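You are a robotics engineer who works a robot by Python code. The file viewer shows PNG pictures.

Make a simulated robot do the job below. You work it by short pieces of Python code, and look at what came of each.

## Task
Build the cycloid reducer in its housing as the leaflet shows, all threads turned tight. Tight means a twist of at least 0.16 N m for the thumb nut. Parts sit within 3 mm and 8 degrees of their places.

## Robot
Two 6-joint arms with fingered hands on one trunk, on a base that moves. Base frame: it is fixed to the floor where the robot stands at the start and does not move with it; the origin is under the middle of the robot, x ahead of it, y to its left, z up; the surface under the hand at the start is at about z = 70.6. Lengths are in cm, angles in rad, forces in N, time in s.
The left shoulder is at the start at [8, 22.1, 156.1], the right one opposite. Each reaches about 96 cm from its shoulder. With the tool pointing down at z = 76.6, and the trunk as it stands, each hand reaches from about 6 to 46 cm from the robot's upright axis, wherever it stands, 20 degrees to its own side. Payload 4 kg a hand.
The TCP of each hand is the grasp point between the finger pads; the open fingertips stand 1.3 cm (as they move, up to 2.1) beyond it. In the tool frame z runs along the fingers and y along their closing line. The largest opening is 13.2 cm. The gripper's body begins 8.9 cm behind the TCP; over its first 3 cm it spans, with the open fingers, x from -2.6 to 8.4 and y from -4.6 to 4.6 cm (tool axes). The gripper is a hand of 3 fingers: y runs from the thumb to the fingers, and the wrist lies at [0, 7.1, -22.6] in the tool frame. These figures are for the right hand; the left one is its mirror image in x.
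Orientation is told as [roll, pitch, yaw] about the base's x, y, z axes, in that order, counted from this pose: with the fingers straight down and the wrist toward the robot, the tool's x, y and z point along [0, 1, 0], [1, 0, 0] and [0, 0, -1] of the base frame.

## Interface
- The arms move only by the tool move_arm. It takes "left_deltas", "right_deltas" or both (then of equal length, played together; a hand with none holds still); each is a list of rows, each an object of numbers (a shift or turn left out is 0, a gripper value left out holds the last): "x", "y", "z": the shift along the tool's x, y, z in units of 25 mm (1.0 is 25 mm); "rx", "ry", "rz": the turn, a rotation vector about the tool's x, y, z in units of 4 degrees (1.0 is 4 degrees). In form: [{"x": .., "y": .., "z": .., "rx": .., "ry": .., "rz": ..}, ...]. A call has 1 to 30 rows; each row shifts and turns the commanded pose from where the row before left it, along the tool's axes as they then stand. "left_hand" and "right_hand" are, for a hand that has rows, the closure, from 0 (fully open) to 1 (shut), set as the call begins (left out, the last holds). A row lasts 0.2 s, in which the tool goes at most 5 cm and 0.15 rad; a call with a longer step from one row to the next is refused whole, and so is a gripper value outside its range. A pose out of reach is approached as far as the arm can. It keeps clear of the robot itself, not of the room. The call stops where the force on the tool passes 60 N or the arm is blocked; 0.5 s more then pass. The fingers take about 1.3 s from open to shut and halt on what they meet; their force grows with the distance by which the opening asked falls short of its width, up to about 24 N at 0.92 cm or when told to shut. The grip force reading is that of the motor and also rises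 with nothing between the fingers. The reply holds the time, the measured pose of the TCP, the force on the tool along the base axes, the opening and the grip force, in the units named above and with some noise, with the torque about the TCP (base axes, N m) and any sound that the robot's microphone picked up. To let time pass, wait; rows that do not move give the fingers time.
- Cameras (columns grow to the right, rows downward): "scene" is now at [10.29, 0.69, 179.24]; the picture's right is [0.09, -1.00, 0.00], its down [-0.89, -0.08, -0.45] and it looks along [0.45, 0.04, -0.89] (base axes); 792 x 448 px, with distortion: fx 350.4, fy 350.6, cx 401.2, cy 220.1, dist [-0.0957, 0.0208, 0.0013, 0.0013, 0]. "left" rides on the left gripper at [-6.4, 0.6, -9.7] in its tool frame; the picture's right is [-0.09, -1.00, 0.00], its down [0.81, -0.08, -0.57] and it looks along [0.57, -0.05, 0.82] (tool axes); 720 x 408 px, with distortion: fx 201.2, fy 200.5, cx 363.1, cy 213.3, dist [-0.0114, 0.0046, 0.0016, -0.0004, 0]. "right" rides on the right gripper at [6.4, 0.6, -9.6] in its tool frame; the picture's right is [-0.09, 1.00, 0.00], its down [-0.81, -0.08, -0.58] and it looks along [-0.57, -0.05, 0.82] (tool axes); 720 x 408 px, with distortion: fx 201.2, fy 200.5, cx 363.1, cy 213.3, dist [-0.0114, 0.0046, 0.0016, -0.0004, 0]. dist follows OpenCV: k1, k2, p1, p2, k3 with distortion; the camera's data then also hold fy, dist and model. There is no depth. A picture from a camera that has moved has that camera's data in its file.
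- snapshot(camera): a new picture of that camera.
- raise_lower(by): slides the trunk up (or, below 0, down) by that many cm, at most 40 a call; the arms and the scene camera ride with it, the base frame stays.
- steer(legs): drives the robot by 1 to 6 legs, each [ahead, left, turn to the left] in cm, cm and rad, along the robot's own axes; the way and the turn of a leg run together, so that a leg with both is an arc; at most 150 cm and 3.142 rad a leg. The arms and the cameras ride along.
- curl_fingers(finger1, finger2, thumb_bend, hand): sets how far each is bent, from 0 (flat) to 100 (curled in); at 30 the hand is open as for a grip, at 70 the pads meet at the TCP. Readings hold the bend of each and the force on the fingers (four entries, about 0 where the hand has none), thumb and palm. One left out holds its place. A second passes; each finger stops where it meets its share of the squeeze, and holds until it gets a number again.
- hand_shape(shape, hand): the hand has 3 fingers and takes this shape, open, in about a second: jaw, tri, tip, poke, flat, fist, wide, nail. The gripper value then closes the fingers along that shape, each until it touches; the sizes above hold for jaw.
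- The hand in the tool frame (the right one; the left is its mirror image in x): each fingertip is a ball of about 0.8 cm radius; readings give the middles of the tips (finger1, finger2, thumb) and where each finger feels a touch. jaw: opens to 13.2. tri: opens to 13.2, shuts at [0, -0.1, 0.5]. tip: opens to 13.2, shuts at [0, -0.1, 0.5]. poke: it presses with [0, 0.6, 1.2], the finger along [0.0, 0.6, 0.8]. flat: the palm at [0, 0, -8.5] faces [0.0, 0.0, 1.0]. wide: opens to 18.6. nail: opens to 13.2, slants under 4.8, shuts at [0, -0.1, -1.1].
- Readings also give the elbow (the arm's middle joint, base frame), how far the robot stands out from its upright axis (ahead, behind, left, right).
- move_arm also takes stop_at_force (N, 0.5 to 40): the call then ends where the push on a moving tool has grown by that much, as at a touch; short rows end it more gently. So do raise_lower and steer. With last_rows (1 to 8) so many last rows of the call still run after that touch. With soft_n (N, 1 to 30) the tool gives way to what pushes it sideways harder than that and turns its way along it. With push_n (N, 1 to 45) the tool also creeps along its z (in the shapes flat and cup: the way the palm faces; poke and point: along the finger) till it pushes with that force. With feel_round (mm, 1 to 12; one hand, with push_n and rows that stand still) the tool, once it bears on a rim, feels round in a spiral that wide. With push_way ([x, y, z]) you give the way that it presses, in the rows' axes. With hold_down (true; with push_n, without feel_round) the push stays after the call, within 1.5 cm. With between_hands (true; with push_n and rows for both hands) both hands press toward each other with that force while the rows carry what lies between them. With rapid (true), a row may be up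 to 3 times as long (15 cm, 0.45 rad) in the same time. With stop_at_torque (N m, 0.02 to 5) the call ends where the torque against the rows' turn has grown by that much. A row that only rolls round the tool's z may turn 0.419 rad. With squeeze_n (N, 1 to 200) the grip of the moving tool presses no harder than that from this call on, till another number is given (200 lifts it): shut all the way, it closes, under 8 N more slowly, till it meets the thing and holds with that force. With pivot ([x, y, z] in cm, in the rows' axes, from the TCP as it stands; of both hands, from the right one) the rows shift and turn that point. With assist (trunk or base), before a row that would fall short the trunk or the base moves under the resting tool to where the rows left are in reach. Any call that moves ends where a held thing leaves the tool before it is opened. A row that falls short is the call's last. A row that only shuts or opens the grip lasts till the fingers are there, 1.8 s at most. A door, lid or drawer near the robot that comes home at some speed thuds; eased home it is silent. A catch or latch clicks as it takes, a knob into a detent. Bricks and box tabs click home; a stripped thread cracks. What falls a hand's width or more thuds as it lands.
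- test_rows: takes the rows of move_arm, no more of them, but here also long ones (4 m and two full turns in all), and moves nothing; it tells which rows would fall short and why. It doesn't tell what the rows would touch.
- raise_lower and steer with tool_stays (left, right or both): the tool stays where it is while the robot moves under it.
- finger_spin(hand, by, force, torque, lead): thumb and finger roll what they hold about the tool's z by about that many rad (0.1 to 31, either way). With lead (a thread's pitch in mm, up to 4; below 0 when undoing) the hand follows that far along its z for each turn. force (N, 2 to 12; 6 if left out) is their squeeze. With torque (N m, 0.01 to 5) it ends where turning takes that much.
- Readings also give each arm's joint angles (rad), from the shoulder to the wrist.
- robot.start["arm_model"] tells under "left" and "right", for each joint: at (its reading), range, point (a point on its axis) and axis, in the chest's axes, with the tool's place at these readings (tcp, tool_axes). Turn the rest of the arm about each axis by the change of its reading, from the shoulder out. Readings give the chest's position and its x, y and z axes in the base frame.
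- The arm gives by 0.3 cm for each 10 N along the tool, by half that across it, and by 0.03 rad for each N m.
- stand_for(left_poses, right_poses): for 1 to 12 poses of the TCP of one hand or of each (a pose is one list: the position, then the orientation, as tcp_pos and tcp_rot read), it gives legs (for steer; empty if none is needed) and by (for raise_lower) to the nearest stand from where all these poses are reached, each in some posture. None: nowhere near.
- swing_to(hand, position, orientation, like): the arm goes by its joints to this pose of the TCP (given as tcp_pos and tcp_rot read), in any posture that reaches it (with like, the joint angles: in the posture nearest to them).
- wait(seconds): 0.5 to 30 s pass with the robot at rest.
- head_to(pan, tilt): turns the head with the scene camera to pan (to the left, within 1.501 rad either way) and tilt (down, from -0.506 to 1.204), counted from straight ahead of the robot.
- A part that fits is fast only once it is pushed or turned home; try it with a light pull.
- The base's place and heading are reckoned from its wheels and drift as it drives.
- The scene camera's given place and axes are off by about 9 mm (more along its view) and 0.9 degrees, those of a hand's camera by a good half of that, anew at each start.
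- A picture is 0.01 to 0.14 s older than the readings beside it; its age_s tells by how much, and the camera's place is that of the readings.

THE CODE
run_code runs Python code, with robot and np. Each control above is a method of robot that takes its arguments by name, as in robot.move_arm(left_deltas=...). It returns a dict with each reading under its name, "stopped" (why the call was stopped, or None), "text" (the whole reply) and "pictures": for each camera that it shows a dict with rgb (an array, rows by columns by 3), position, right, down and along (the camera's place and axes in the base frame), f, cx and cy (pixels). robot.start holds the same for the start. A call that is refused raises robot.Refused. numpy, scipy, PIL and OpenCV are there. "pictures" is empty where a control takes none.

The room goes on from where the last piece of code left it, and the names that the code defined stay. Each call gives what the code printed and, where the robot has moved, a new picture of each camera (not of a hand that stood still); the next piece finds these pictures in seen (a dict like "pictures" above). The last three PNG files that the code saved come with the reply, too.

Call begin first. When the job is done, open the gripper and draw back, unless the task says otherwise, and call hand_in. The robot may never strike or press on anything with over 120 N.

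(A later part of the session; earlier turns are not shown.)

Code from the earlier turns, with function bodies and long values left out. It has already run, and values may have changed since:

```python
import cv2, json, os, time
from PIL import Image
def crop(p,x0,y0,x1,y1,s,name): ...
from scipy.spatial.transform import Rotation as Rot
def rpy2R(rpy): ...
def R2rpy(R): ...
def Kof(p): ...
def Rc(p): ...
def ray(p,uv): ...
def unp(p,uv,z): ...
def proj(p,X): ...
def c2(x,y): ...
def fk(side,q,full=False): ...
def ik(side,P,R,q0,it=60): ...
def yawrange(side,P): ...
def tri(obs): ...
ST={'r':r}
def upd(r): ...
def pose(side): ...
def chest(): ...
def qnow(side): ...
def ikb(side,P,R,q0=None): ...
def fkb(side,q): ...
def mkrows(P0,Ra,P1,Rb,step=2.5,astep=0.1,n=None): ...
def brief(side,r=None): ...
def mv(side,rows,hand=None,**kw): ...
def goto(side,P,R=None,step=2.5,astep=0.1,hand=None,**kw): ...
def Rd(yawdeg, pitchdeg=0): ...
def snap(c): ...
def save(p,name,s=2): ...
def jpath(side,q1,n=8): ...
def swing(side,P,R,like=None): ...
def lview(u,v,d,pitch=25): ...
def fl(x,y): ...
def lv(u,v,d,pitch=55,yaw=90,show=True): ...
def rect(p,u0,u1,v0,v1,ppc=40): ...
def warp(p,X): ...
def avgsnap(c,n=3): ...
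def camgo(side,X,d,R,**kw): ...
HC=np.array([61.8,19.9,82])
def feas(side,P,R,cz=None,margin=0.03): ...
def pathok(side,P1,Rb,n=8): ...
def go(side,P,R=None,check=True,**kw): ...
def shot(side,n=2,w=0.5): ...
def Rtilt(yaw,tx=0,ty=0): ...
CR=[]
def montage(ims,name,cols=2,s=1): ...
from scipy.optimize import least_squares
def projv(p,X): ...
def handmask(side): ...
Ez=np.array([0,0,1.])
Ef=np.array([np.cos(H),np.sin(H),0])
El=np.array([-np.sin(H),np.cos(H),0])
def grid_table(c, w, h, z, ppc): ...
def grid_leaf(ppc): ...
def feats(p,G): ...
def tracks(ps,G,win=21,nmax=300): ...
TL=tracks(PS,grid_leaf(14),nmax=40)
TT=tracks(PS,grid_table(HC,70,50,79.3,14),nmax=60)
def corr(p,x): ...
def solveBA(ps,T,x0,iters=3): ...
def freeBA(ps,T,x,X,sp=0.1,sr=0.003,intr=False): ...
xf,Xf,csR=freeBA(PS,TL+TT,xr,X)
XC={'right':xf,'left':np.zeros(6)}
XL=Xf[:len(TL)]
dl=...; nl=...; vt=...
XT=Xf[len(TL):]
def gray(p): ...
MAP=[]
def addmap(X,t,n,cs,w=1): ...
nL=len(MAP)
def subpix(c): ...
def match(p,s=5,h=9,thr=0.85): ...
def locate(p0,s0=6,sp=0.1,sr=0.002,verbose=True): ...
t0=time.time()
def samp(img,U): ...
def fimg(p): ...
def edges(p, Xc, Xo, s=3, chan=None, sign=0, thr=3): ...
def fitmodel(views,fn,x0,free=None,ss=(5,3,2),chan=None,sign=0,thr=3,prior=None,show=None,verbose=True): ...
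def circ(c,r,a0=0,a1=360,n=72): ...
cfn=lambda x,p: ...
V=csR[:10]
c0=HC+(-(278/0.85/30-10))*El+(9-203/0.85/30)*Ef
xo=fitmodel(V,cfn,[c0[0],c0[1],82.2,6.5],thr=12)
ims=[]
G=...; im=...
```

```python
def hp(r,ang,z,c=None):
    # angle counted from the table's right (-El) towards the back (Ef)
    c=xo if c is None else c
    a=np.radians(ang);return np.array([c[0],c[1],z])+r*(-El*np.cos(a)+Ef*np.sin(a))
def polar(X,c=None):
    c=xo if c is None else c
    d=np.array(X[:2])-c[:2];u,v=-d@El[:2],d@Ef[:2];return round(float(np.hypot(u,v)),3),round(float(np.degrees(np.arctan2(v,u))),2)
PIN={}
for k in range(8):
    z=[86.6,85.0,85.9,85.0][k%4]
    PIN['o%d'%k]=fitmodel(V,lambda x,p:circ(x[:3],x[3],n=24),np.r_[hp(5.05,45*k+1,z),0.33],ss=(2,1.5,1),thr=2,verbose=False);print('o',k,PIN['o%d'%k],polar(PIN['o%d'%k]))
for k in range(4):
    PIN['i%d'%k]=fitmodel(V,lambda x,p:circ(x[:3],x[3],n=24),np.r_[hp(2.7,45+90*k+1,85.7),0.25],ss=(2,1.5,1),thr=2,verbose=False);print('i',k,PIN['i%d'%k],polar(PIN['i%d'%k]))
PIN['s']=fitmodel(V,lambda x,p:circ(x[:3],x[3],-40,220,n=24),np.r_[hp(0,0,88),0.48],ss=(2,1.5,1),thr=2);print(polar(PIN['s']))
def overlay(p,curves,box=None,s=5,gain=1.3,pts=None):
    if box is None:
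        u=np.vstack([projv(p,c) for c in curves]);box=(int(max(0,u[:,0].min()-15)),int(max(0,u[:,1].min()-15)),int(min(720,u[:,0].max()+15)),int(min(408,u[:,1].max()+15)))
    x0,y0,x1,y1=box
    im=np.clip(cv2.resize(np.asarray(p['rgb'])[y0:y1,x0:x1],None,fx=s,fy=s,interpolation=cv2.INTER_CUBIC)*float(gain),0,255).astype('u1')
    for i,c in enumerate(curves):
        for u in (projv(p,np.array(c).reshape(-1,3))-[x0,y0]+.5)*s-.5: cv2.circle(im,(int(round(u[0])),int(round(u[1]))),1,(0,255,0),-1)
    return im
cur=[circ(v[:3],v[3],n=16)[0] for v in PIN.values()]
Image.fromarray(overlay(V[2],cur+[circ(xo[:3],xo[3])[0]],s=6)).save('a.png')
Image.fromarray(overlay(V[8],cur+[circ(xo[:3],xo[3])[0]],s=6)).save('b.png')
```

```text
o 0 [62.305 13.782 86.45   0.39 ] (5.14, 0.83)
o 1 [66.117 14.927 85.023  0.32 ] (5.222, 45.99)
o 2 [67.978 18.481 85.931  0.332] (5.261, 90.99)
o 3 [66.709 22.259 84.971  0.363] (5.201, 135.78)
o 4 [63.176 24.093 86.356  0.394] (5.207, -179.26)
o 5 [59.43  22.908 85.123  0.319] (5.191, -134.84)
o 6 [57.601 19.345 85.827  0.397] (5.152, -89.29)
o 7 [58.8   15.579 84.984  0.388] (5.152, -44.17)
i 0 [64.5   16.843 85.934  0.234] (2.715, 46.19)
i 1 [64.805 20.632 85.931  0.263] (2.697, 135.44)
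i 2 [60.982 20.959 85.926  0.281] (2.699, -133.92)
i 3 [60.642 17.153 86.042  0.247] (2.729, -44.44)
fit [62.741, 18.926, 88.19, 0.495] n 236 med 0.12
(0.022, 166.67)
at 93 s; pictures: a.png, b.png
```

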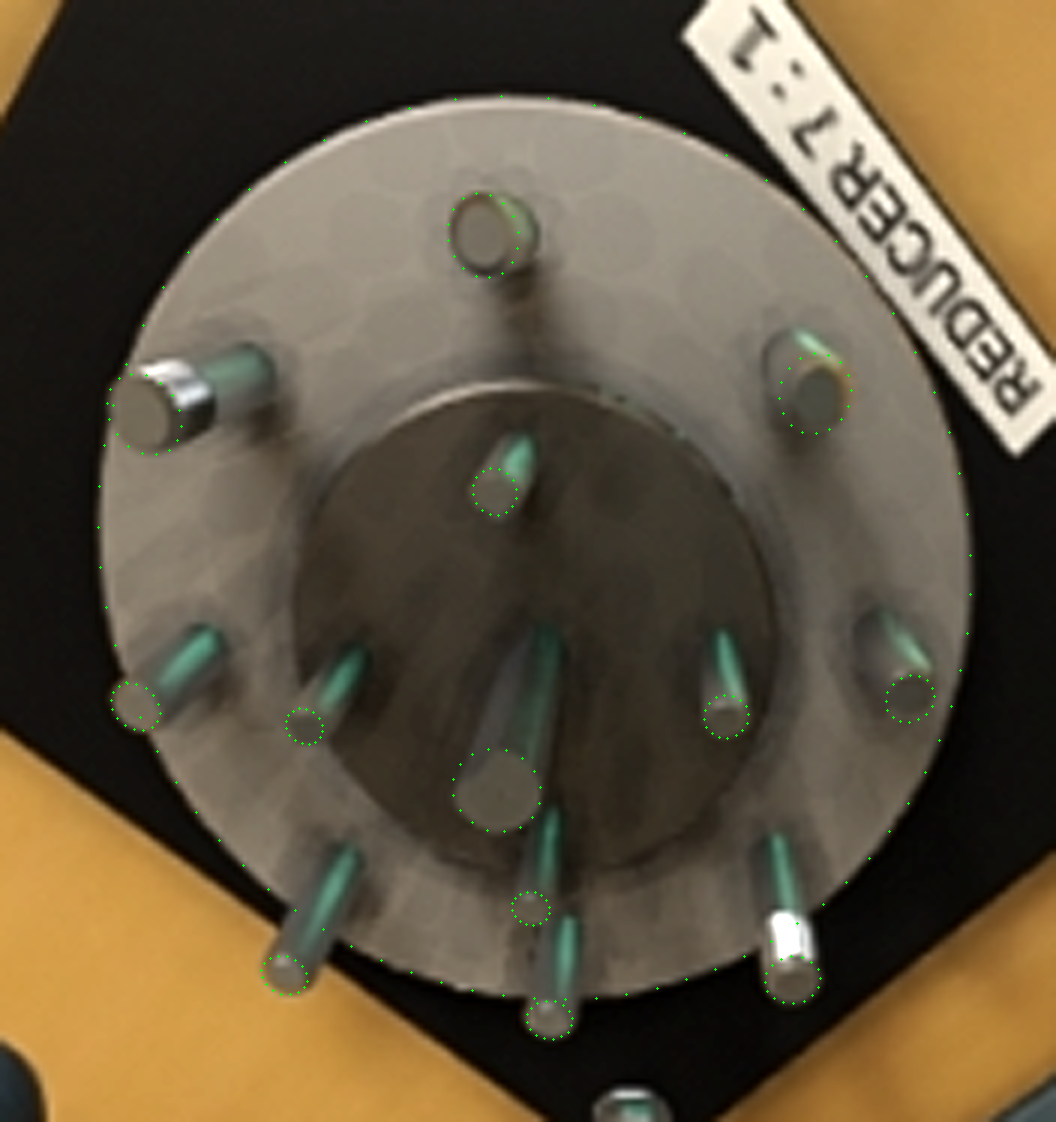

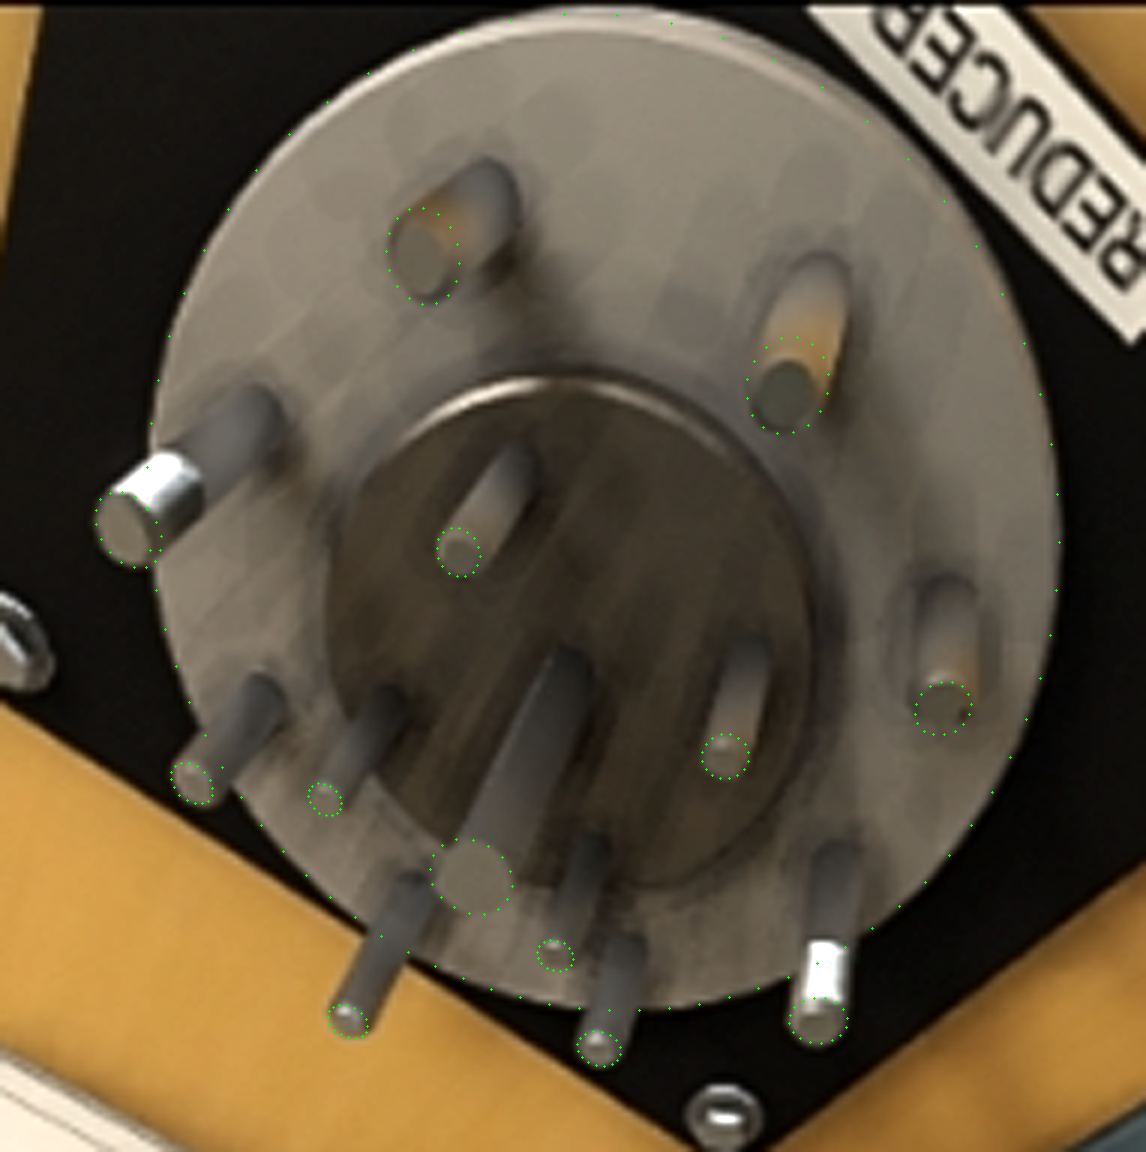

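```python
C0=np.array([62.738,18.917]);PHI=0.85
def hp(r,ang,z):
    a=np.radians(ang+PHI);return np.array([C0[0],C0[1],z])+r*(-El*np.cos(a)+Ef*np.sin(a))
def tp(f,l,z): return np.array([C0[0],C0[1],z])+f*Ef+l*El
def fl_(X): d=np.array(X[:2])-C0;return np.array([d@Ef[:2],d@El[:2]])
SR=[]
for f,l,z,yaw,ty in ((4,-17,94,130,15),(6,-22,94,165,20),(6,-33,95,120,15),(-5,-36,94,100,20),(-6,-28,94,140,20),(-5,-17,93,110,20),(-4,-19,94,170,20)):
    P=tp(f,l,z);R=Rtilt(yaw,0,ty);ok,q=pathok('right',P,R);print(f,l,ok,q)
    if ok: go('right',P,R);SR.append(locate(shot('right')))
G=grid_table(tp(0,-30,0),36,34,81,24)
montage([SR[i] for i in range(min(6,len(SR)))],'a.png',2)
```

```text
4 -17 True [-0.246  0.22   0.     1.445 -0.727 -1.539 -2.143]
loc n 47 table 24 med 0.20 dpos [-0.113  0.203 -0.112] drot [-2.5  0.5 -2.1] sd 0.054
6 -22 True [-0.151  0.118  0.     1.56  -0.575 -1.156 -2.764]
loc n 22 table 10 med 0.24 dpos [-0.206  0.194 -0.029] drot [-1.5 -2.7 -2.1] sd 0.094
6 -33 True [ 0.099  0.289  0.     1.38  -0.7   -1.43  -2.274]
loc n 27 table 15 med 0.25 dpos [-0.003  0.183  0.023] drot [-0.5  0.6 -1.2] sd 0.088
-5 -36 True [ 0.195  0.131  0.     1.545 -0.771 -1.659 -2.147]
loc n 25 table 17 med 0.30 dpos [ 0.007  0.119 -0.004] drot [-1.7  0.9 -1.1] sd 0.064
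-6 -28 True [-0.047 -0.097  0.     1.805 -0.695 -1.377 -2.504]
loc n 5 table 5 med 0.40 dpos [-0.046  0.351 -0.107] drot [-0.  -0.1  0.5] sd 0.086
-5 -17 True [-0.273  0.112  0.     1.541 -0.757 -1.846 -1.918]
loc n 14 table 11 med 0.61 dpos [-0.055  0.042 -0.038] drot [-1.  -1.6  1.7] sd 0.084
-4 -19 True [-0.284 -0.146  0.     1.848 -0.59  -1.201 -2.737]
loc n 23 table 21 med 0.27 dpos [0.057 0.215 0.108] drot [-4.7  1.8  0. ] sd 0.073
at 111 s; pictures: scene, right, a.png
```

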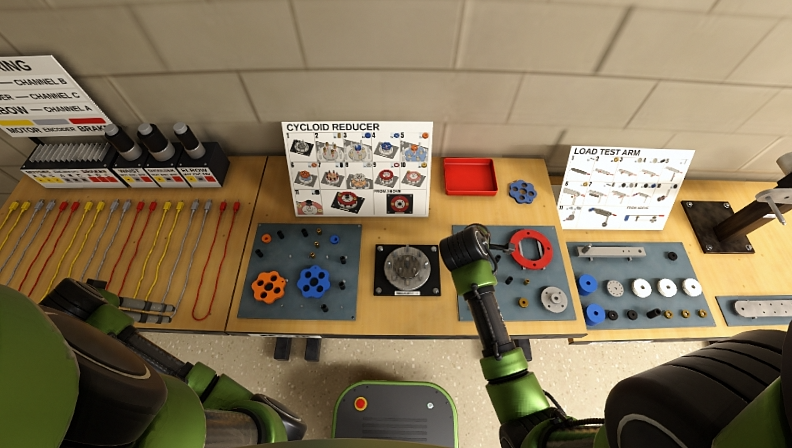

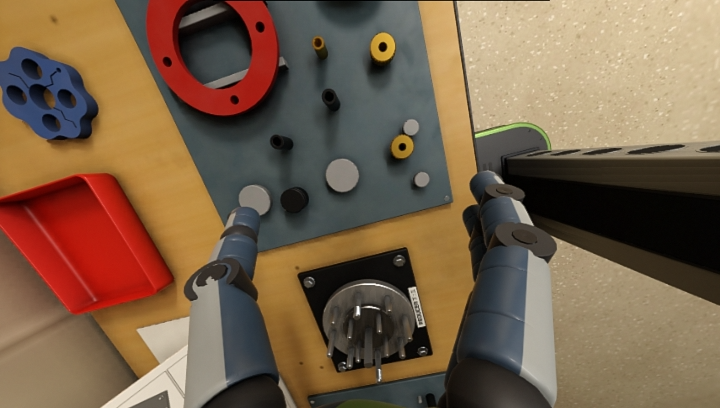

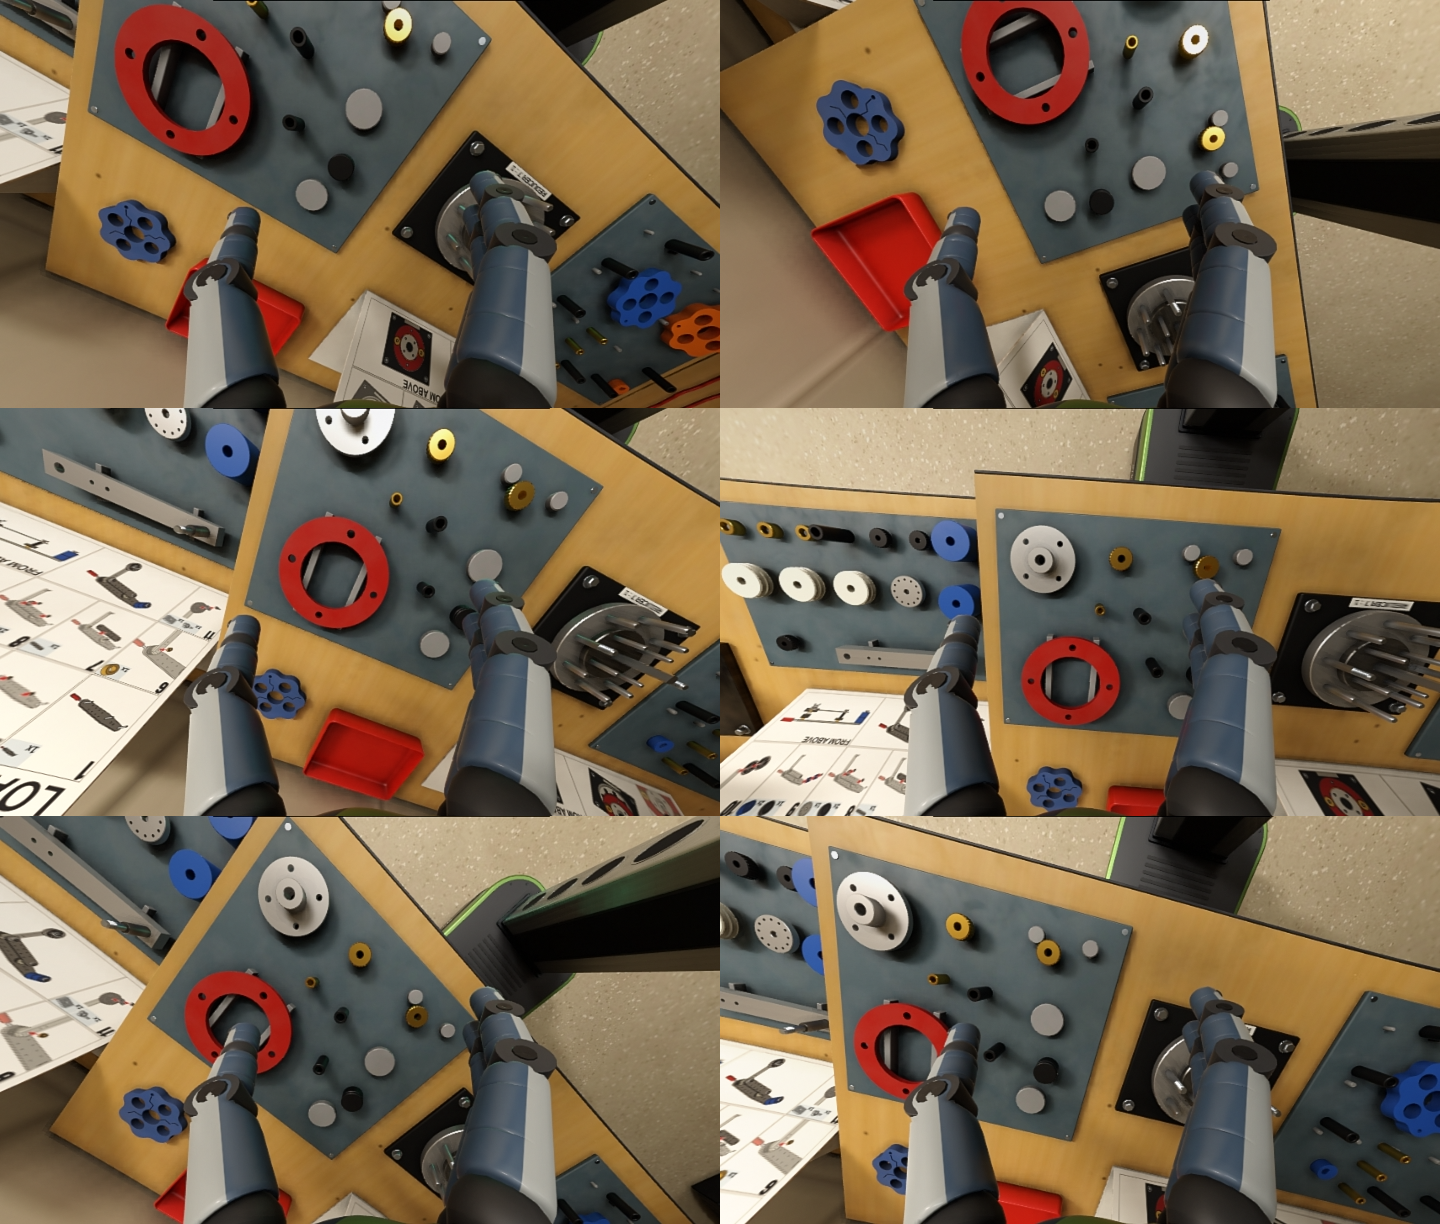

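```python
for p in SR: p['mask']=handmask('right')
def m6(i,x,y): return (SR[i],(x-720*(i%2),y-408*(i//2)))
OB={}
obs=dict(
 bushR=[m6(1,1131,42),m6(2,396,499),m6(3,1099,610),m6(4,310,983),m6(5,933,979),(SR[6],(318,43))],
 rolR1=[m6(0,290,122),m6(1,1091,144),m6(2,424,591),m6(3,1156,671),m6(4,318,1066),(SR[6],(277,142))],
 rolR2=[m6(1,1140,93),m6(2,433,526),m6(3,1143,618),m6(4,340,1016),m6(5,975,994),(SR[6],(329,95))],
 nut1=[m6(0,399,26),m6(1,1213,138),m6(2,521,495),m6(4,417,1016),m6(5,1048,952),(SR[6],(402,147))],
 nut2=[m6(1,1195,39),m6(2,441,444),m6(3,1121,559),m6(4,360,954),m6(5,957,926),(SR[6],(383,46))],
 knob=[m6(0,341,168),m6(1,1101,203),m6(4,351,1101),m6(5,1044,1072),(SR[6],(293,201))],
 hub=[m6(3,1038,561),m6(4,289,893),m6(5,862,909)],
 ring=[m6(0,183,78),m6(2,333,573),m6(3,1071,681),m6(4,238,1022)])
for k,v in obs.items():
    X_,e=tri(v);OB[k]=X_;print(k,X_,fl_(X_),e)
def sheet(views,X,w,ppc,gain=1.5): return [np.clip(warp(p,grid_table(X,w,w,X[2],ppc))*float(gain),0,255).astype('u1') for p in views]
ims=[]
for k in ('bushR','rolR1','rolR2','nut1','nut2','knob'): ims+=sheet(SR,OB[k],5,40,2 if k[:3] in('rol','kno') else 1.2)
montage(ims,'a.png',7)
montage(sheet(SR[2:6],OB['hub'],12,30,1)+sheet([SR[i] for i in (0,2,3,4)],OB['ring'],15,24,1.2),'b.png',4)
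```

```text
bushR [ 55.764 -14.425  82.859] [ -3.678 -33.865] [0.11, 0.07, 0.14, 0.24, 0.07, 0.08]
rolR1 [63.393 -7.558 83.26 ] [  3.243 -26.284] [0.07, 0.15, 0.25, 0.12, 0.1, 0.14]
rolR2 [56.654 -9.622 83.124] [ -3.263 -28.997] [0.25, 0.3, 0.19, 0.33, 0.07, 0.22]
nut1 [50.959 -2.288 82.296] [ -9.648 -22.256] [0.11, 0.11, 0.08, 0.05, 0.07, 0.03]
nut2 [ 49.898 -12.05   82.444] [ -9.749 -32.074] [0.08, 0.12, 0.08, 0.2, 0.1, 0.13]
knob [65.022 -1.006 82.484] [  4.223 -19.604] [0.08, 0.01, 0.02, 0.1, 0.04]
hub [ 49.98  -21.213  82.97 ] [ -8.771 -41.185] [0.14, 0.18, 0.07]
ring [ 64.958 -18.226  83.082] [  5.843 -36.747] [0.23, 0.3, 0.13, 0.09]
at 111 s; pictures: a.png, b.png
```

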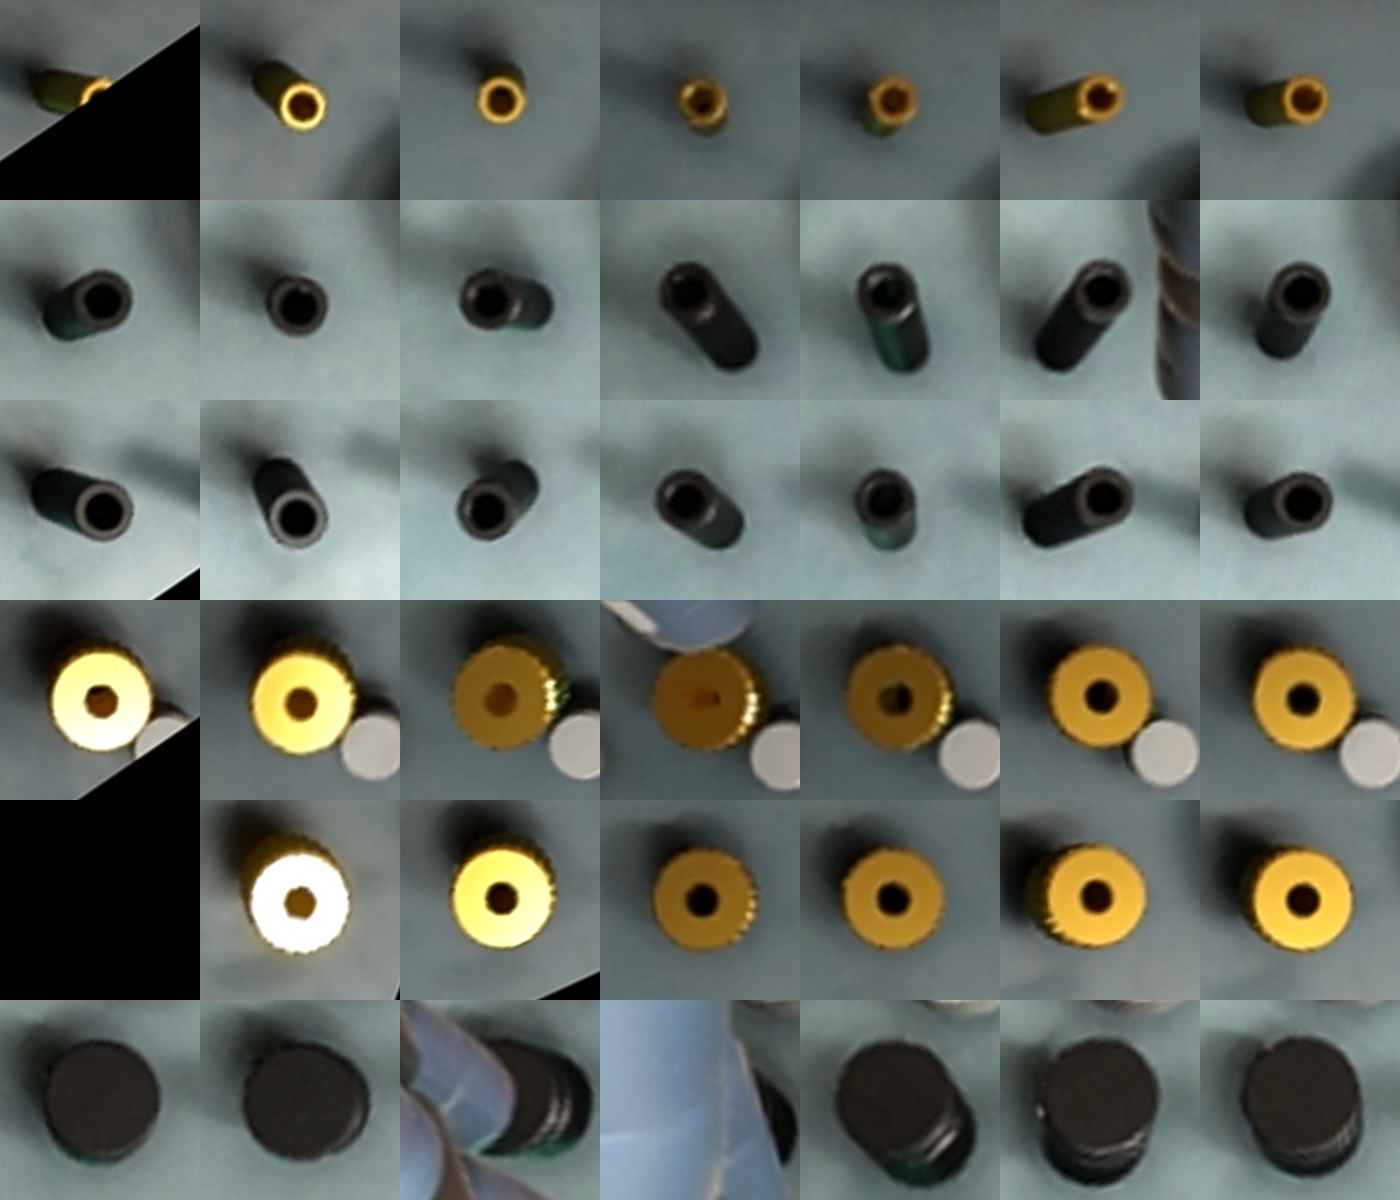

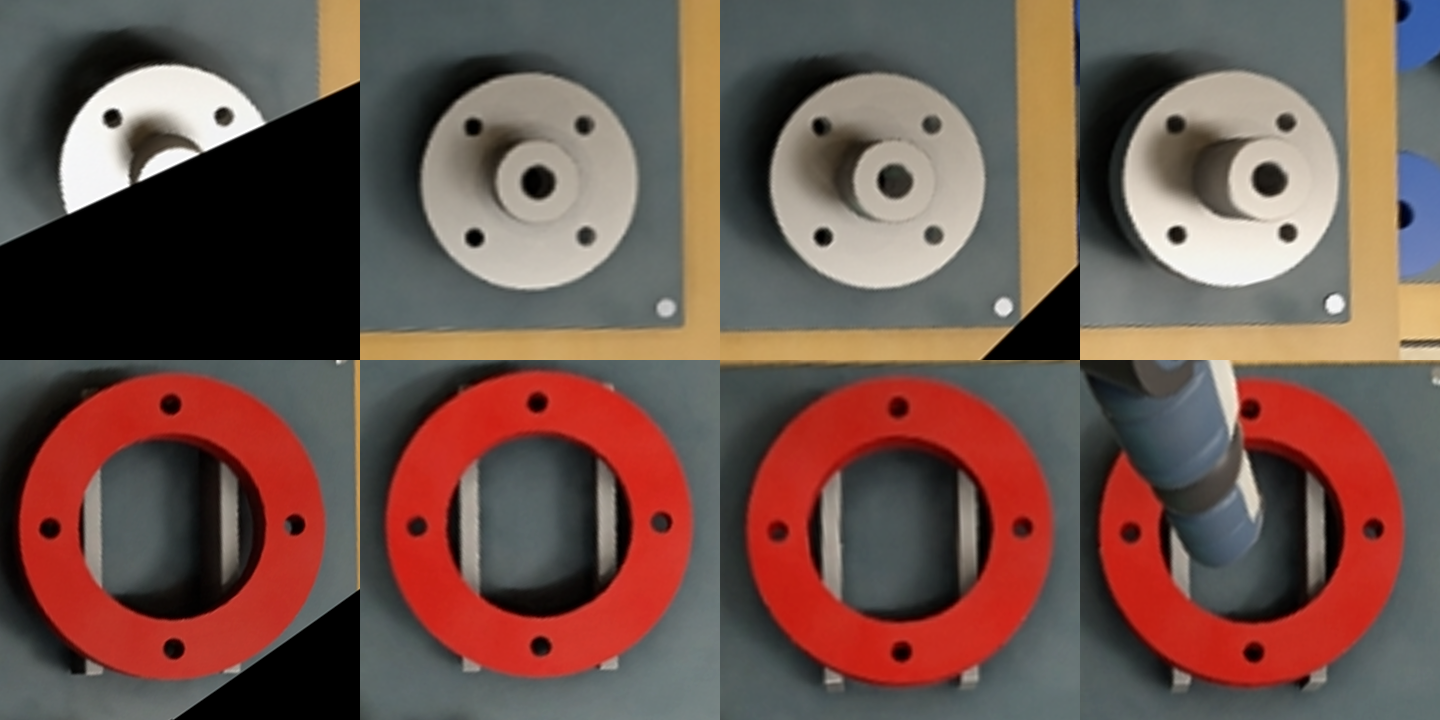

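```python
go('right',tp(-3,-28,99),Rd(150))
ims=[];TIP={}
for sh in ('jaw','tri','tip','nail'):
    upd(robot.hand_shape(shape=sh,hand='right'))
    for c in (0.0,0.5,0.7,0.8,0.9,1.0):
        r=mv('right',[{}],hand=c);r=upd(robot.wait(seconds=0.5))
        print(sh,c,r['right_gripper_width'],r['right_fingertips'],r['right_bend'],r['right_grip_force'])
        if c in(0.7,0.9): ims.append(snap('right')['rgb'][100:408,180:560])
    mv('right',[{}],hand=0.5)
montage(ims,'a.png',4)
upd(robot.hand_shape(shape='jaw',hand='right'))
```

```text
jaw 0.0 13.21 [[1.28, 7.39, 0.49], [-1.29, 7.37, 0.47], [-0.06, -7.52, 0.36]] [30.0, 30.0, 30.0] 0.0
jaw 0.5 6.55 [[1.18, 4.16, 0.52], [-1.16, 4.1, 0.55], [0.0, -4.19, 0.39]] [50.0, 50.0, 50.0] 0.0
jaw 0.7 3.9 [[1.18, 2.82, 0.54], [-1.18, 2.74, 0.5], [-0.02, -2.91, 0.38]] [58.0, 58.0, 58.0] 0.0
jaw 0.8 2.72 [[1.2, 2.04, 0.45], [-1.21, 1.96, 0.44], [-0.06, -2.23, 0.35]] [63.0, 63.0, 62.0] 0.2
jaw 0.9 1.31 [[1.16, 1.42, 0.54], [-1.22, 1.4, 0.44], [-0.03, -1.49, 0.38]] [66.0, 66.0, 66.0] 0.1
jaw 1.0 0.01 [[1.24, 0.09, 0.3], [-1.15, 0.11, 0.29], [0.02, -0.07, 0.12]] [73.0, 73.0, 74.0] 24.4
tri 0.0 13.09 [[1.2, 7.33, 0.49], [-1.23, 7.32, 0.45], [-0.01, -7.52, 0.42]] [30.0, 30.0, 30.0] 0.1
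tri 0.5 6.57 [[1.18, 4.18, 0.46], [-1.2, 4.1, 0.49], [-0.02, -4.22, 0.44]] [50.0, 50.0, 50.0] 0.0
tri 0.7 4.07 [[1.27, 2.87, 0.49], [-1.17, 2.94, 0.53], [-0.07, -2.95, 0.35]] [58.0, 58.0, 58.0] 0.0
tri 0.8 2.57 [[1.18, 2.03, 0.45], [-1.18, 2.1, 0.56], [0.01, -2.29, 0.37]] [62.0, 62.0, 62.0] 0.0
tri 0.9 1.36 [[1.22, 1.41, 0.52], [-1.2, 1.43, 0.48], [-0.04, -1.57, 0.44]] [66.0, 66.0, 65.0] 0.0
tri 1.0 0.0 [[1.18, 0.01, 0.45], [-1.15, 0.04, 0.36], [-0.03, -0.14, 0.13]] [73.0, 73.0, 74.0] 24.0
tip 0.0 13.21 [[1.22, 7.39, 0.53], [-1.2, 7.36, 0.46], [-0.01, -7.53, 0.35]] [30.0, 30.0, 28.0] 0.1
tip 0.5 6.53 [[1.18, 4.0, 0.51], [-1.23, 4.15, 0.48], [-0.02, -4.22, 0.39]] [50.0, 50.0, 51.0] 0.1
tip 0.7 3.98 [[1.11, 2.7, 0.54], [-1.15, 2.68, 0.47], [0.04, -2.91, 0.47]] [58.0, 59.0, 58.0] 0.1
tip 0.8 2.63 [[1.25, 2.13, 0.55], [-1.15, 2.11, 0.54], [-0.02, -2.2, 0.45]] [62.0, 62.0, 62.0] 0.1
tip 0.9 1.28 [[1.21, 1.43, 0.53], [-1.25, 1.4, 0.5], [0.03, -1.71, 0.39]] [66.0, 66.0, 66.0] 0.1
tip 1.0 0.0 [[1.25, 0.16, 0.47], [-1.16, 0.13, 0.42], [-0.01, -0.06, 0.08]] [73.0, 73.0, 73.0] 23.8
nail 0.0 13.22 [[1.17, 7.26, 0.61], [-1.16, 7.38, 0.62], [0.0, -7.51, 0.42]] [30.0, 30.0, 28.0] 0.0
nail 0.5 6.59 [[1.2, 4.08, 0.15], [-1.2, 4.1, 0.08], [-0.01, -4.14, 0.05]] [51.0, 51.0, 48.0] 0.0
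nail 0.7 3.99 [[1.2, 2.75, -1.14], [-1.2, 2.84, -0.99], [-0.02, -2.87, -1.24]] [62.0, 62.0, 48.0] 0.0
nail 0.8 2.57 [[1.16, 2.12, -1.14], [-1.22, 2.06, -0.99], [-0.03, -2.23, -1.19]] [68.0, 67.0, 48.0] 0.1
nail 0.9 1.36 [[1.15, 1.42, -1.13], [-1.21, 1.45, -1.08], [0.0, -1.51, -1.2]] [72.0, 72.0, 52.0] 0.0
nail 1.0 0.0 [[1.18, 0.14, -1.23], [-1.17, 0.24, -1.17], [0.03, -0.26, -1.49]] [77.0, 77.0, 63.0] 23.6
at 163 s; pictures: scene, right, a.png
```

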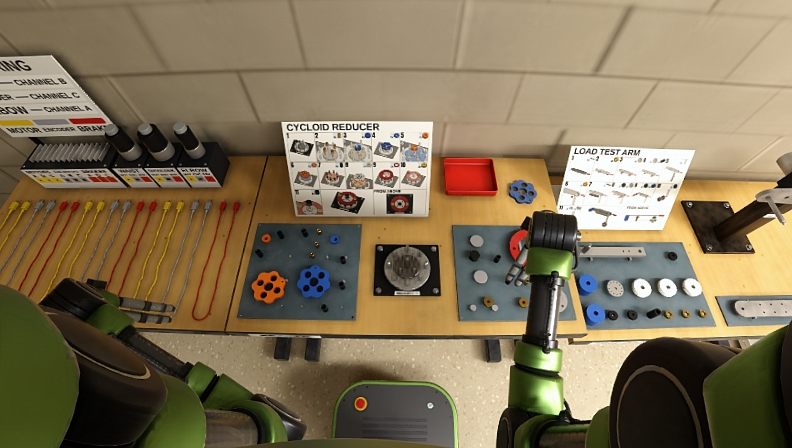

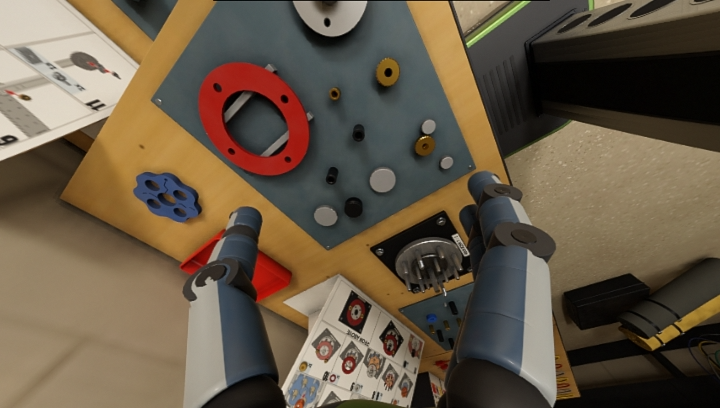

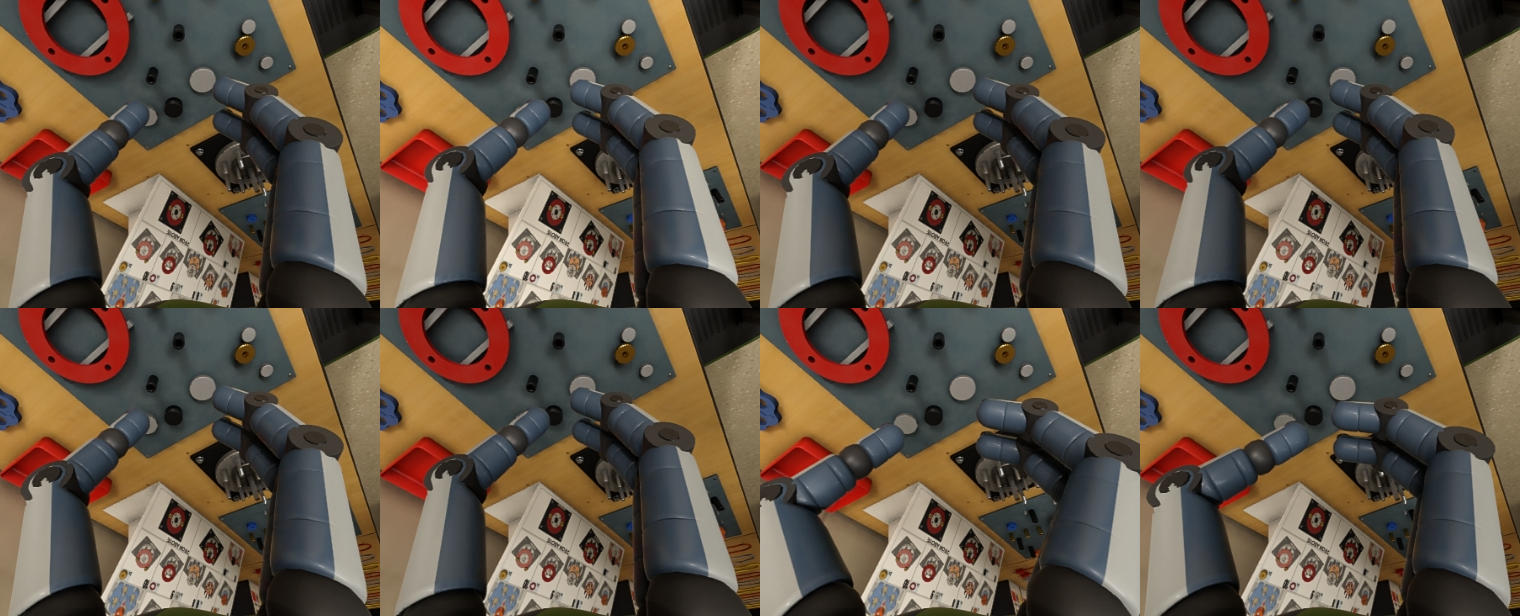

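```python
CL=[]
go('left',tp(-4,40,100),Rtilt(-110,0,-10))
for f,l,z,yaw,tx,ty in ((-4,36,94,-110,0,-20),(5,36,95,-130,0,-15),(6,24,94,-160,0,-20),(-5,22,94,-140,0,-20),(4,16,94,-115,0,-10),(2,1,93,-100,0,0),(2,-1,94,-120,0,-10),(1,-1,91,-140,0,0),(0,-2,95,-160,12,0),(0,-2,93,-180,0,-20),(0,-2,91,-190,0,0),(0,-2,95,-170,-15,-10),(1,-1,92,-150,0,-25),(1,0,93,-130,12,15),(4,3,95,-110,0,20)):
    P=tp(f,l,z);R=Rtilt(yaw,tx,ty);ok,q=pathok('left',P,R)
    if ok: go('left',P,R);CL.append(shot('left'));CL[-1]['q']=qnow('left')
    else: print(f,l,ok,q)
for p in CL[:1]+CL[5:8]: locate(p,s0=14,sp=1,sr=0.02)
montage(CL[:6],'a.png',2)
```

```text
loc n 22 table 11 med 0.25 dpos [ 0.076 -0.234 -0.247] drot [ 1.4 -5.1  2.5] sd 0.091
loc n 101 table 26 med 0.15 dpos [ 0.317 -0.197 -0.198] drot [ 2.5 -4.3  4.2] sd 0.025
loc n 83 table 27 med 0.18 dpos [ 0.187 -0.19  -0.197] drot [ 1.4 -6.2  4.4] sd 0.030
loc n 67 table 25 med 0.20 dpos [ 0.207 -0.382 -0.05 ] drot [-2.1 -6.9  4.1] sd 0.020
at 197 s; pictures: scene, left, a.png
```

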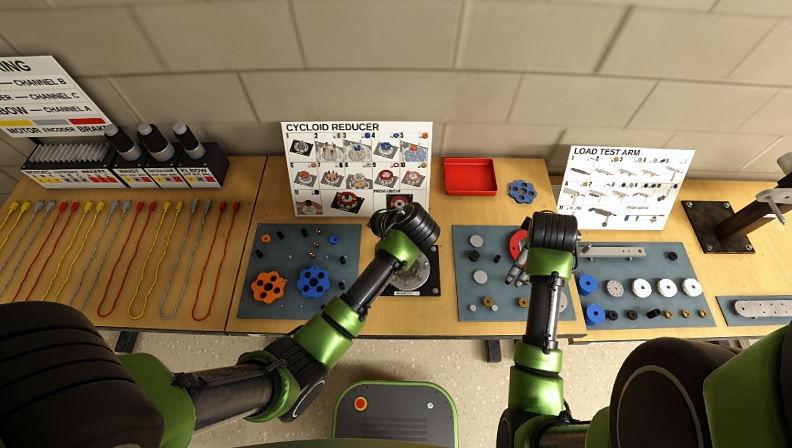

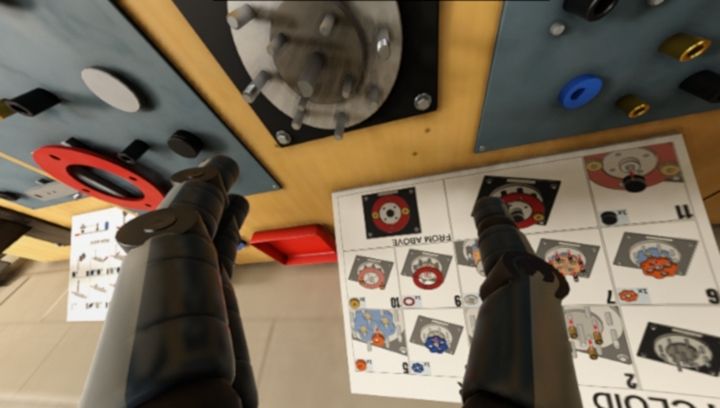

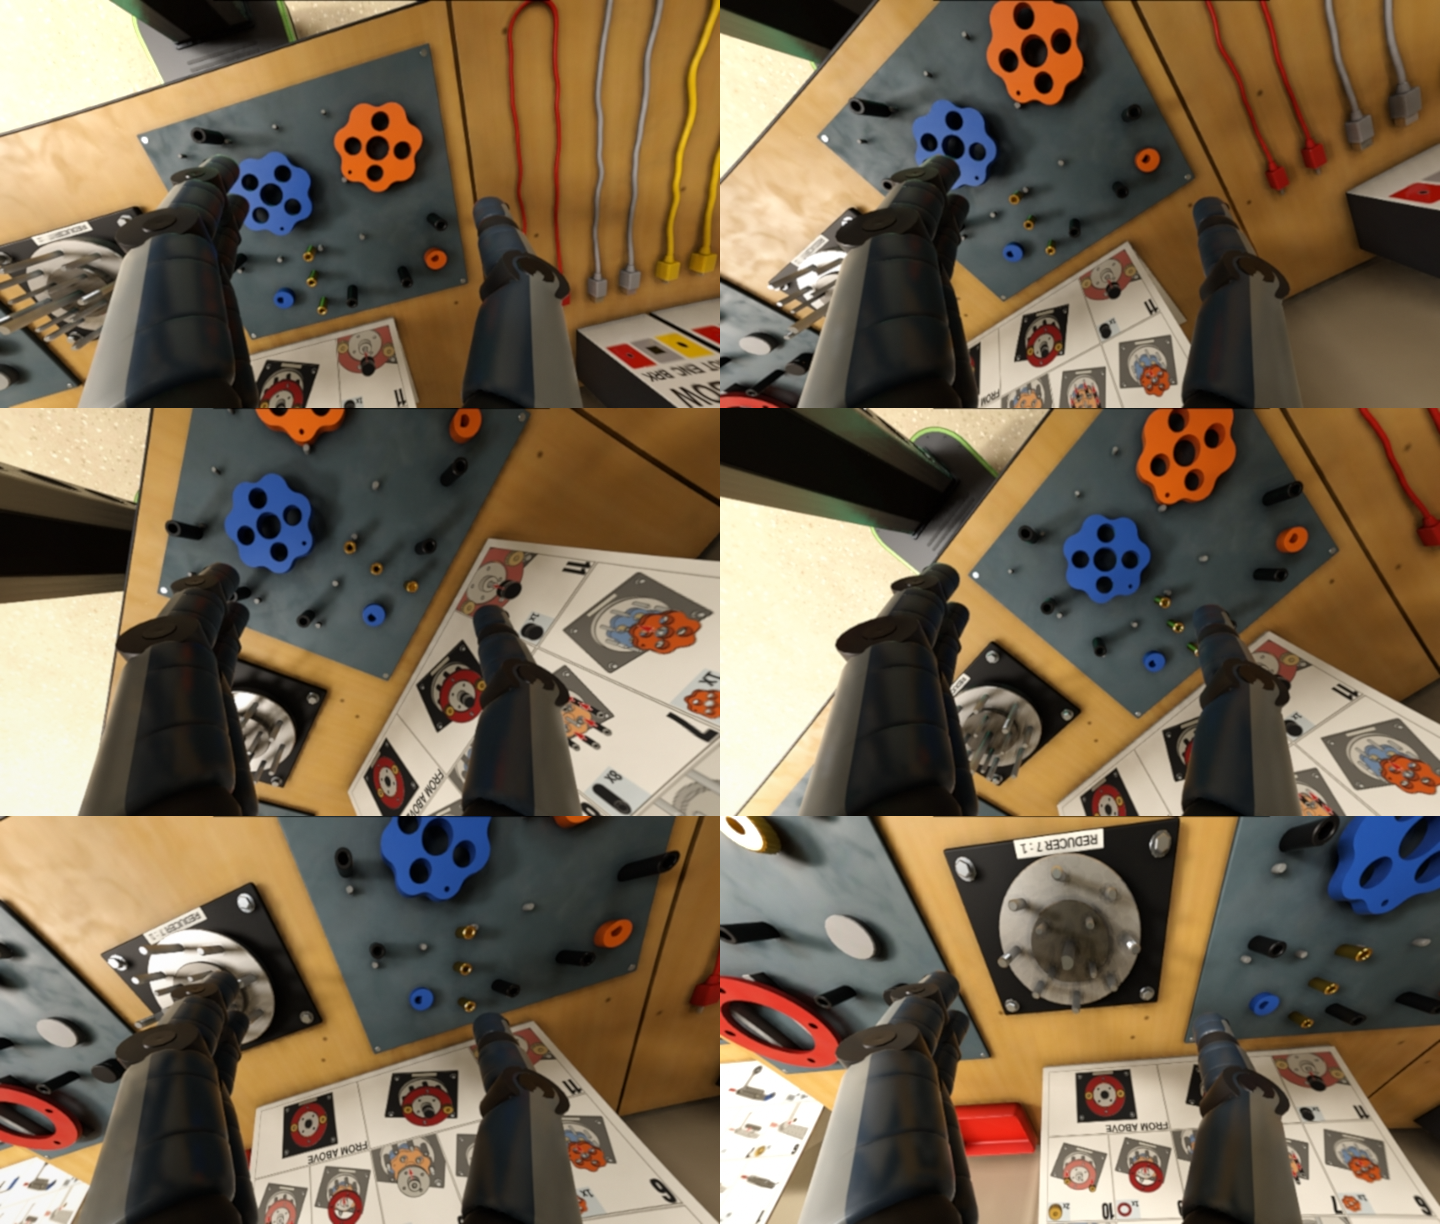

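```python
LL=[locate(p,s0=14,sp=1,sr=0.02,verbose=False) for p in CL]
xs=np.array([np.r_[Rc(p0).T@(p['position']-p0['position']),Rot.from_matrix(Rc(p0).T@Rc(p)).as_rotvec()] for p0,p in zip(CL,LL)])
print(np.c_[xs[:,:3],xs[:,3:]*1000,[p['nm'] for p in LL]])
XC['left']=np.r_[xs[5:,:3].mean(0),xs[5:,3:].mean(0)];print(XC['left'])
LL=[locate(p) for p in CL]
for p in LL: p['mask']=handmask('left')
def m6(i,x,y): return (LL[i],(x-720*(i%2),y-408*(i//2)))
obs=dict(
 b1=[m6(0,308,257),m6(1,1014,199),m6(2,349,547),m6(3,1165,602),m6(4,470,933),m6(5,1364,955)],
 b2=[m6(0,311,281),m6(1,1031,225),m6(2,376,569),m6(3,1178,628),m6(4,465,969),m6(5,1332,988)],
 b3=[m6(0,321,309),m6(1,1050,250),m6(2,412,587),m6(4,469,1006),m6(5,1307,1023)],
 eccB=[m6(0,283,299),m6(1,1013,253),m6(2,374,616),m6(3,1155,662),m6(4,421,1000),m6(5,1265,1005)],
 eccO=[m6(0,436,259),m6(1,1148,160),m6(2,465,422),m6(3,1293,539),m6(4,615,934)],
 discB=[m6(0,272,194),m6(1,953,146),m6(2,268,524),m6(3,1105,558),m6(4,434,844)],
 discO=[m6(0,378,147),m6(1,1034,51),m6(3,1185,452)],
 r1=[m6(0,198,134),m6(1,857,103),m6(2,172,527),m6(3,1025,533)],
 r2=[m6(3,1047,607),m6(4,343,857)],
 r3=[m6(2,304,621),m6(3,1100,648),m6(4,376,951),m6(5,1276,949)],
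 r4=[m6(0,352,302),m6(1,1074,230),m6(2,430,546),m6(4,513,991),m6(5,1356,1021)],
 r5=[m6(0,406,280),m6(1,1121,190),m6(2,461,464),m6(3,1281,575),m6(4,588,959)],
 r6=[m6(0,441,224),m6(1,1134,111),m6(3,1296,488),m6(4,672,860)])
for k,v in obs.items():
    X_,e=tri(v);OB[k]=X_;print(k,X_,fl_(X_),e)
ims=[]
for k in ('b1','b2','b3','eccB','eccO'): ims+=sheet(LL[:6],OB[k],5,45,1.2)
montage(ims,'a.png',6)
montage(sheet([LL[i] for i in (0,2,3)],OB['discB'],12,40,1)+sheet([LL[i] for i in (0,1,3)],OB['discO'],12,40,1),'b.png',3)
Image.fromarray(np.median([warp(p,grid_table(tp(0,29,0),38,34,81.5,28)) for p in LL[:5]],0).astype('u1')).save('c.png')
```

```text
[[ -0.2     0.084   0.273  -4.234   3.681  -1.742  22.   ]
 [ -0.268   0.119   0.22   -5.167   6.09   -2.059  33.   ]
 [ -0.311   0.148   0.433  -7.111   7.174   0.743  50.   ]
 [ -0.236   0.202   0.328  -3.792   3.817  -2.692  24.   ]
 [ -0.077   0.179   0.344  -3.61    5.506  -1.504 103.   ]
 [ -0.135   0.171   0.362  -3.82    5.01   -1.563 101.   ]
 [ -0.072   0.15    0.286  -4.507   5.847  -2.2    83.   ]
 [ -0.085   0.319   0.286  -6.054   5.584  -1.05   67.   ]
 [ -0.136   0.186   0.335  -6.323   5.257   0.481 106.   ]
 [ -0.043   0.322   0.392  -5.203   5.832  -0.417  59.   ]
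 [ -0.05    0.282   0.443  -4.875   5.939  -0.894  25.   ]
 [  0.008   0.274   0.384  -6.982   4.877  -2.082  35.   ]
 [ -0.034   0.216   0.252  -4.443   2.638  -1.914  68.   ]
 [  0.04    0.169   0.332  -3.901   6.043  -0.743 129.   ]
 [  0.027   0.156   0.28   -6.121   4.093  -0.023 125.   ]]
[-0.048  0.224  0.335 -0.005  0.005 -0.001]
loc n 22 table 11 med 0.25 dpos [-0.16  -0.076  0.013] drot [-1.4  1.9 -0.4] sd 0.070
loc n 32 table 6 med 0.25 dpos [-0.195 -0.067  0.035] drot [-0.3  0.   0.1] sd 0.049
loc n 50 table 4 med 0.19 dpos [-0.22  -0.059 -0.077] drot [-0.3 -0.5 -0.8] sd 0.035
loc n 24 table 8 med 0.21 dpos [-0.168 -0.097 -0.014] drot [-0.1  1.8  1.2] sd 0.080
loc n 103 table 16 med 0.15 dpos [-0.047 -0.008 -0.029] drot [0.8 1.3 0.6] sd 0.020
loc n 101 table 26 med 0.16 dpos [-0.045 -0.08  -0.054] drot [-0.2  1.4  0.3] sd 0.025
loc n 83 table 27 med 0.18 dpos [-0.089  0.025  0.011] drot [0.5 0.5 1.3] sd 0.028
loc n 67 table 25 med 0.20 dpos [ 0.004 -0.061  0.096] drot [-0.4 -0.8  0.3] sd 0.019
loc n 106 table 27 med 0.14 dpos [-0.084  0.001 -0.036] drot [-0.4 -1.1 -1.3] sd 0.019
loc n 59 table 25 med 0.23 dpos [ 0.011 -0.107 -0.026] drot [-0.1 -0.6 -0.4] sd 0.029
loc n 25 table 14 med 0.17 dpos [-0.01  -0.102 -0.051] drot [-0.  -0.4  0.2] sd 0.036
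loc n 35 table 20 med 0.20 dpos [ 0.049 -0.054 -0.041] drot [-1.6 -0.   1.2] sd 0.035
loc n 68 table 23 med 0.19 dpos [-0.012  0.027  0.074] drot [-0.7  2.2  0.4] sd 0.022
loc n 129 table 18 med 0.17 dpos [ 0.03   0.097 -0.024] drot [1.4 0.4 0.8] sd 0.012
loc n 125 table 10 med 0.14 dpos [-0.049  0.092 -0.022] drot [-0.  -0.8 -1.2] sd 0.024
b1 [68.522 46.16  82.911] [ 3.091 27.678] [0.01, 0.04, 0.06, 0.08, 0.09, 0.04]
b2 [71.924 45.062 82.731] [ 6.584 26.918] [0.14, 0.26, 0.1, 0.09, 0.04, 0.17]
b3 [76.195 44.517 82.806] [10.888 26.794] [0.1, 0.04, 0.07, 0.03, 0.07]
eccB [73.606 39.899 81.68 ] [ 8.762 21.945] [0.09, 0.03, 0.08, 0.08, 0.04, 0.05]
eccO [75.414 60.889 81.522] [ 8.508 43.011] [0.04, 0.05, 0.11, 0.06, 0.08]
discB [60.157 45.402 82.169] [-5.16  26.106] [0.01, 0.14, 0.16, 0.13, 0.36]
discO [59.584 58.268 82.005] [-6.989 38.854] [0.08, 0.06, 0.06]
r1 [52.251 42.19  83.518] [-12.714  22.135] [0.08, 0.14, 0.03, 0.09]
r2 [58.449 37.53  83.718] [-6.09  18.104] [0.01, 0.01]
r3 [66.243 37.262 83.419] [ 1.693 18.6  ] [0.1, 0.18, 0.15, 0.1]
r4 [76.072 48.917 83.552] [10.334 31.161] [0.05, 0.21, 0.09, 0.05, 0.13]
r5 [75.753 56.265 83.626] [ 9.299 38.442] [0.24, 0.15, 0.16, 0.12, 0.13]
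r6 [69.962 62.067 83.82 ] [ 2.968 43.649] [0.09, 0.02, 0.02, 0.08]
at 197 s; pictures: a.png, b.png, c.png
```

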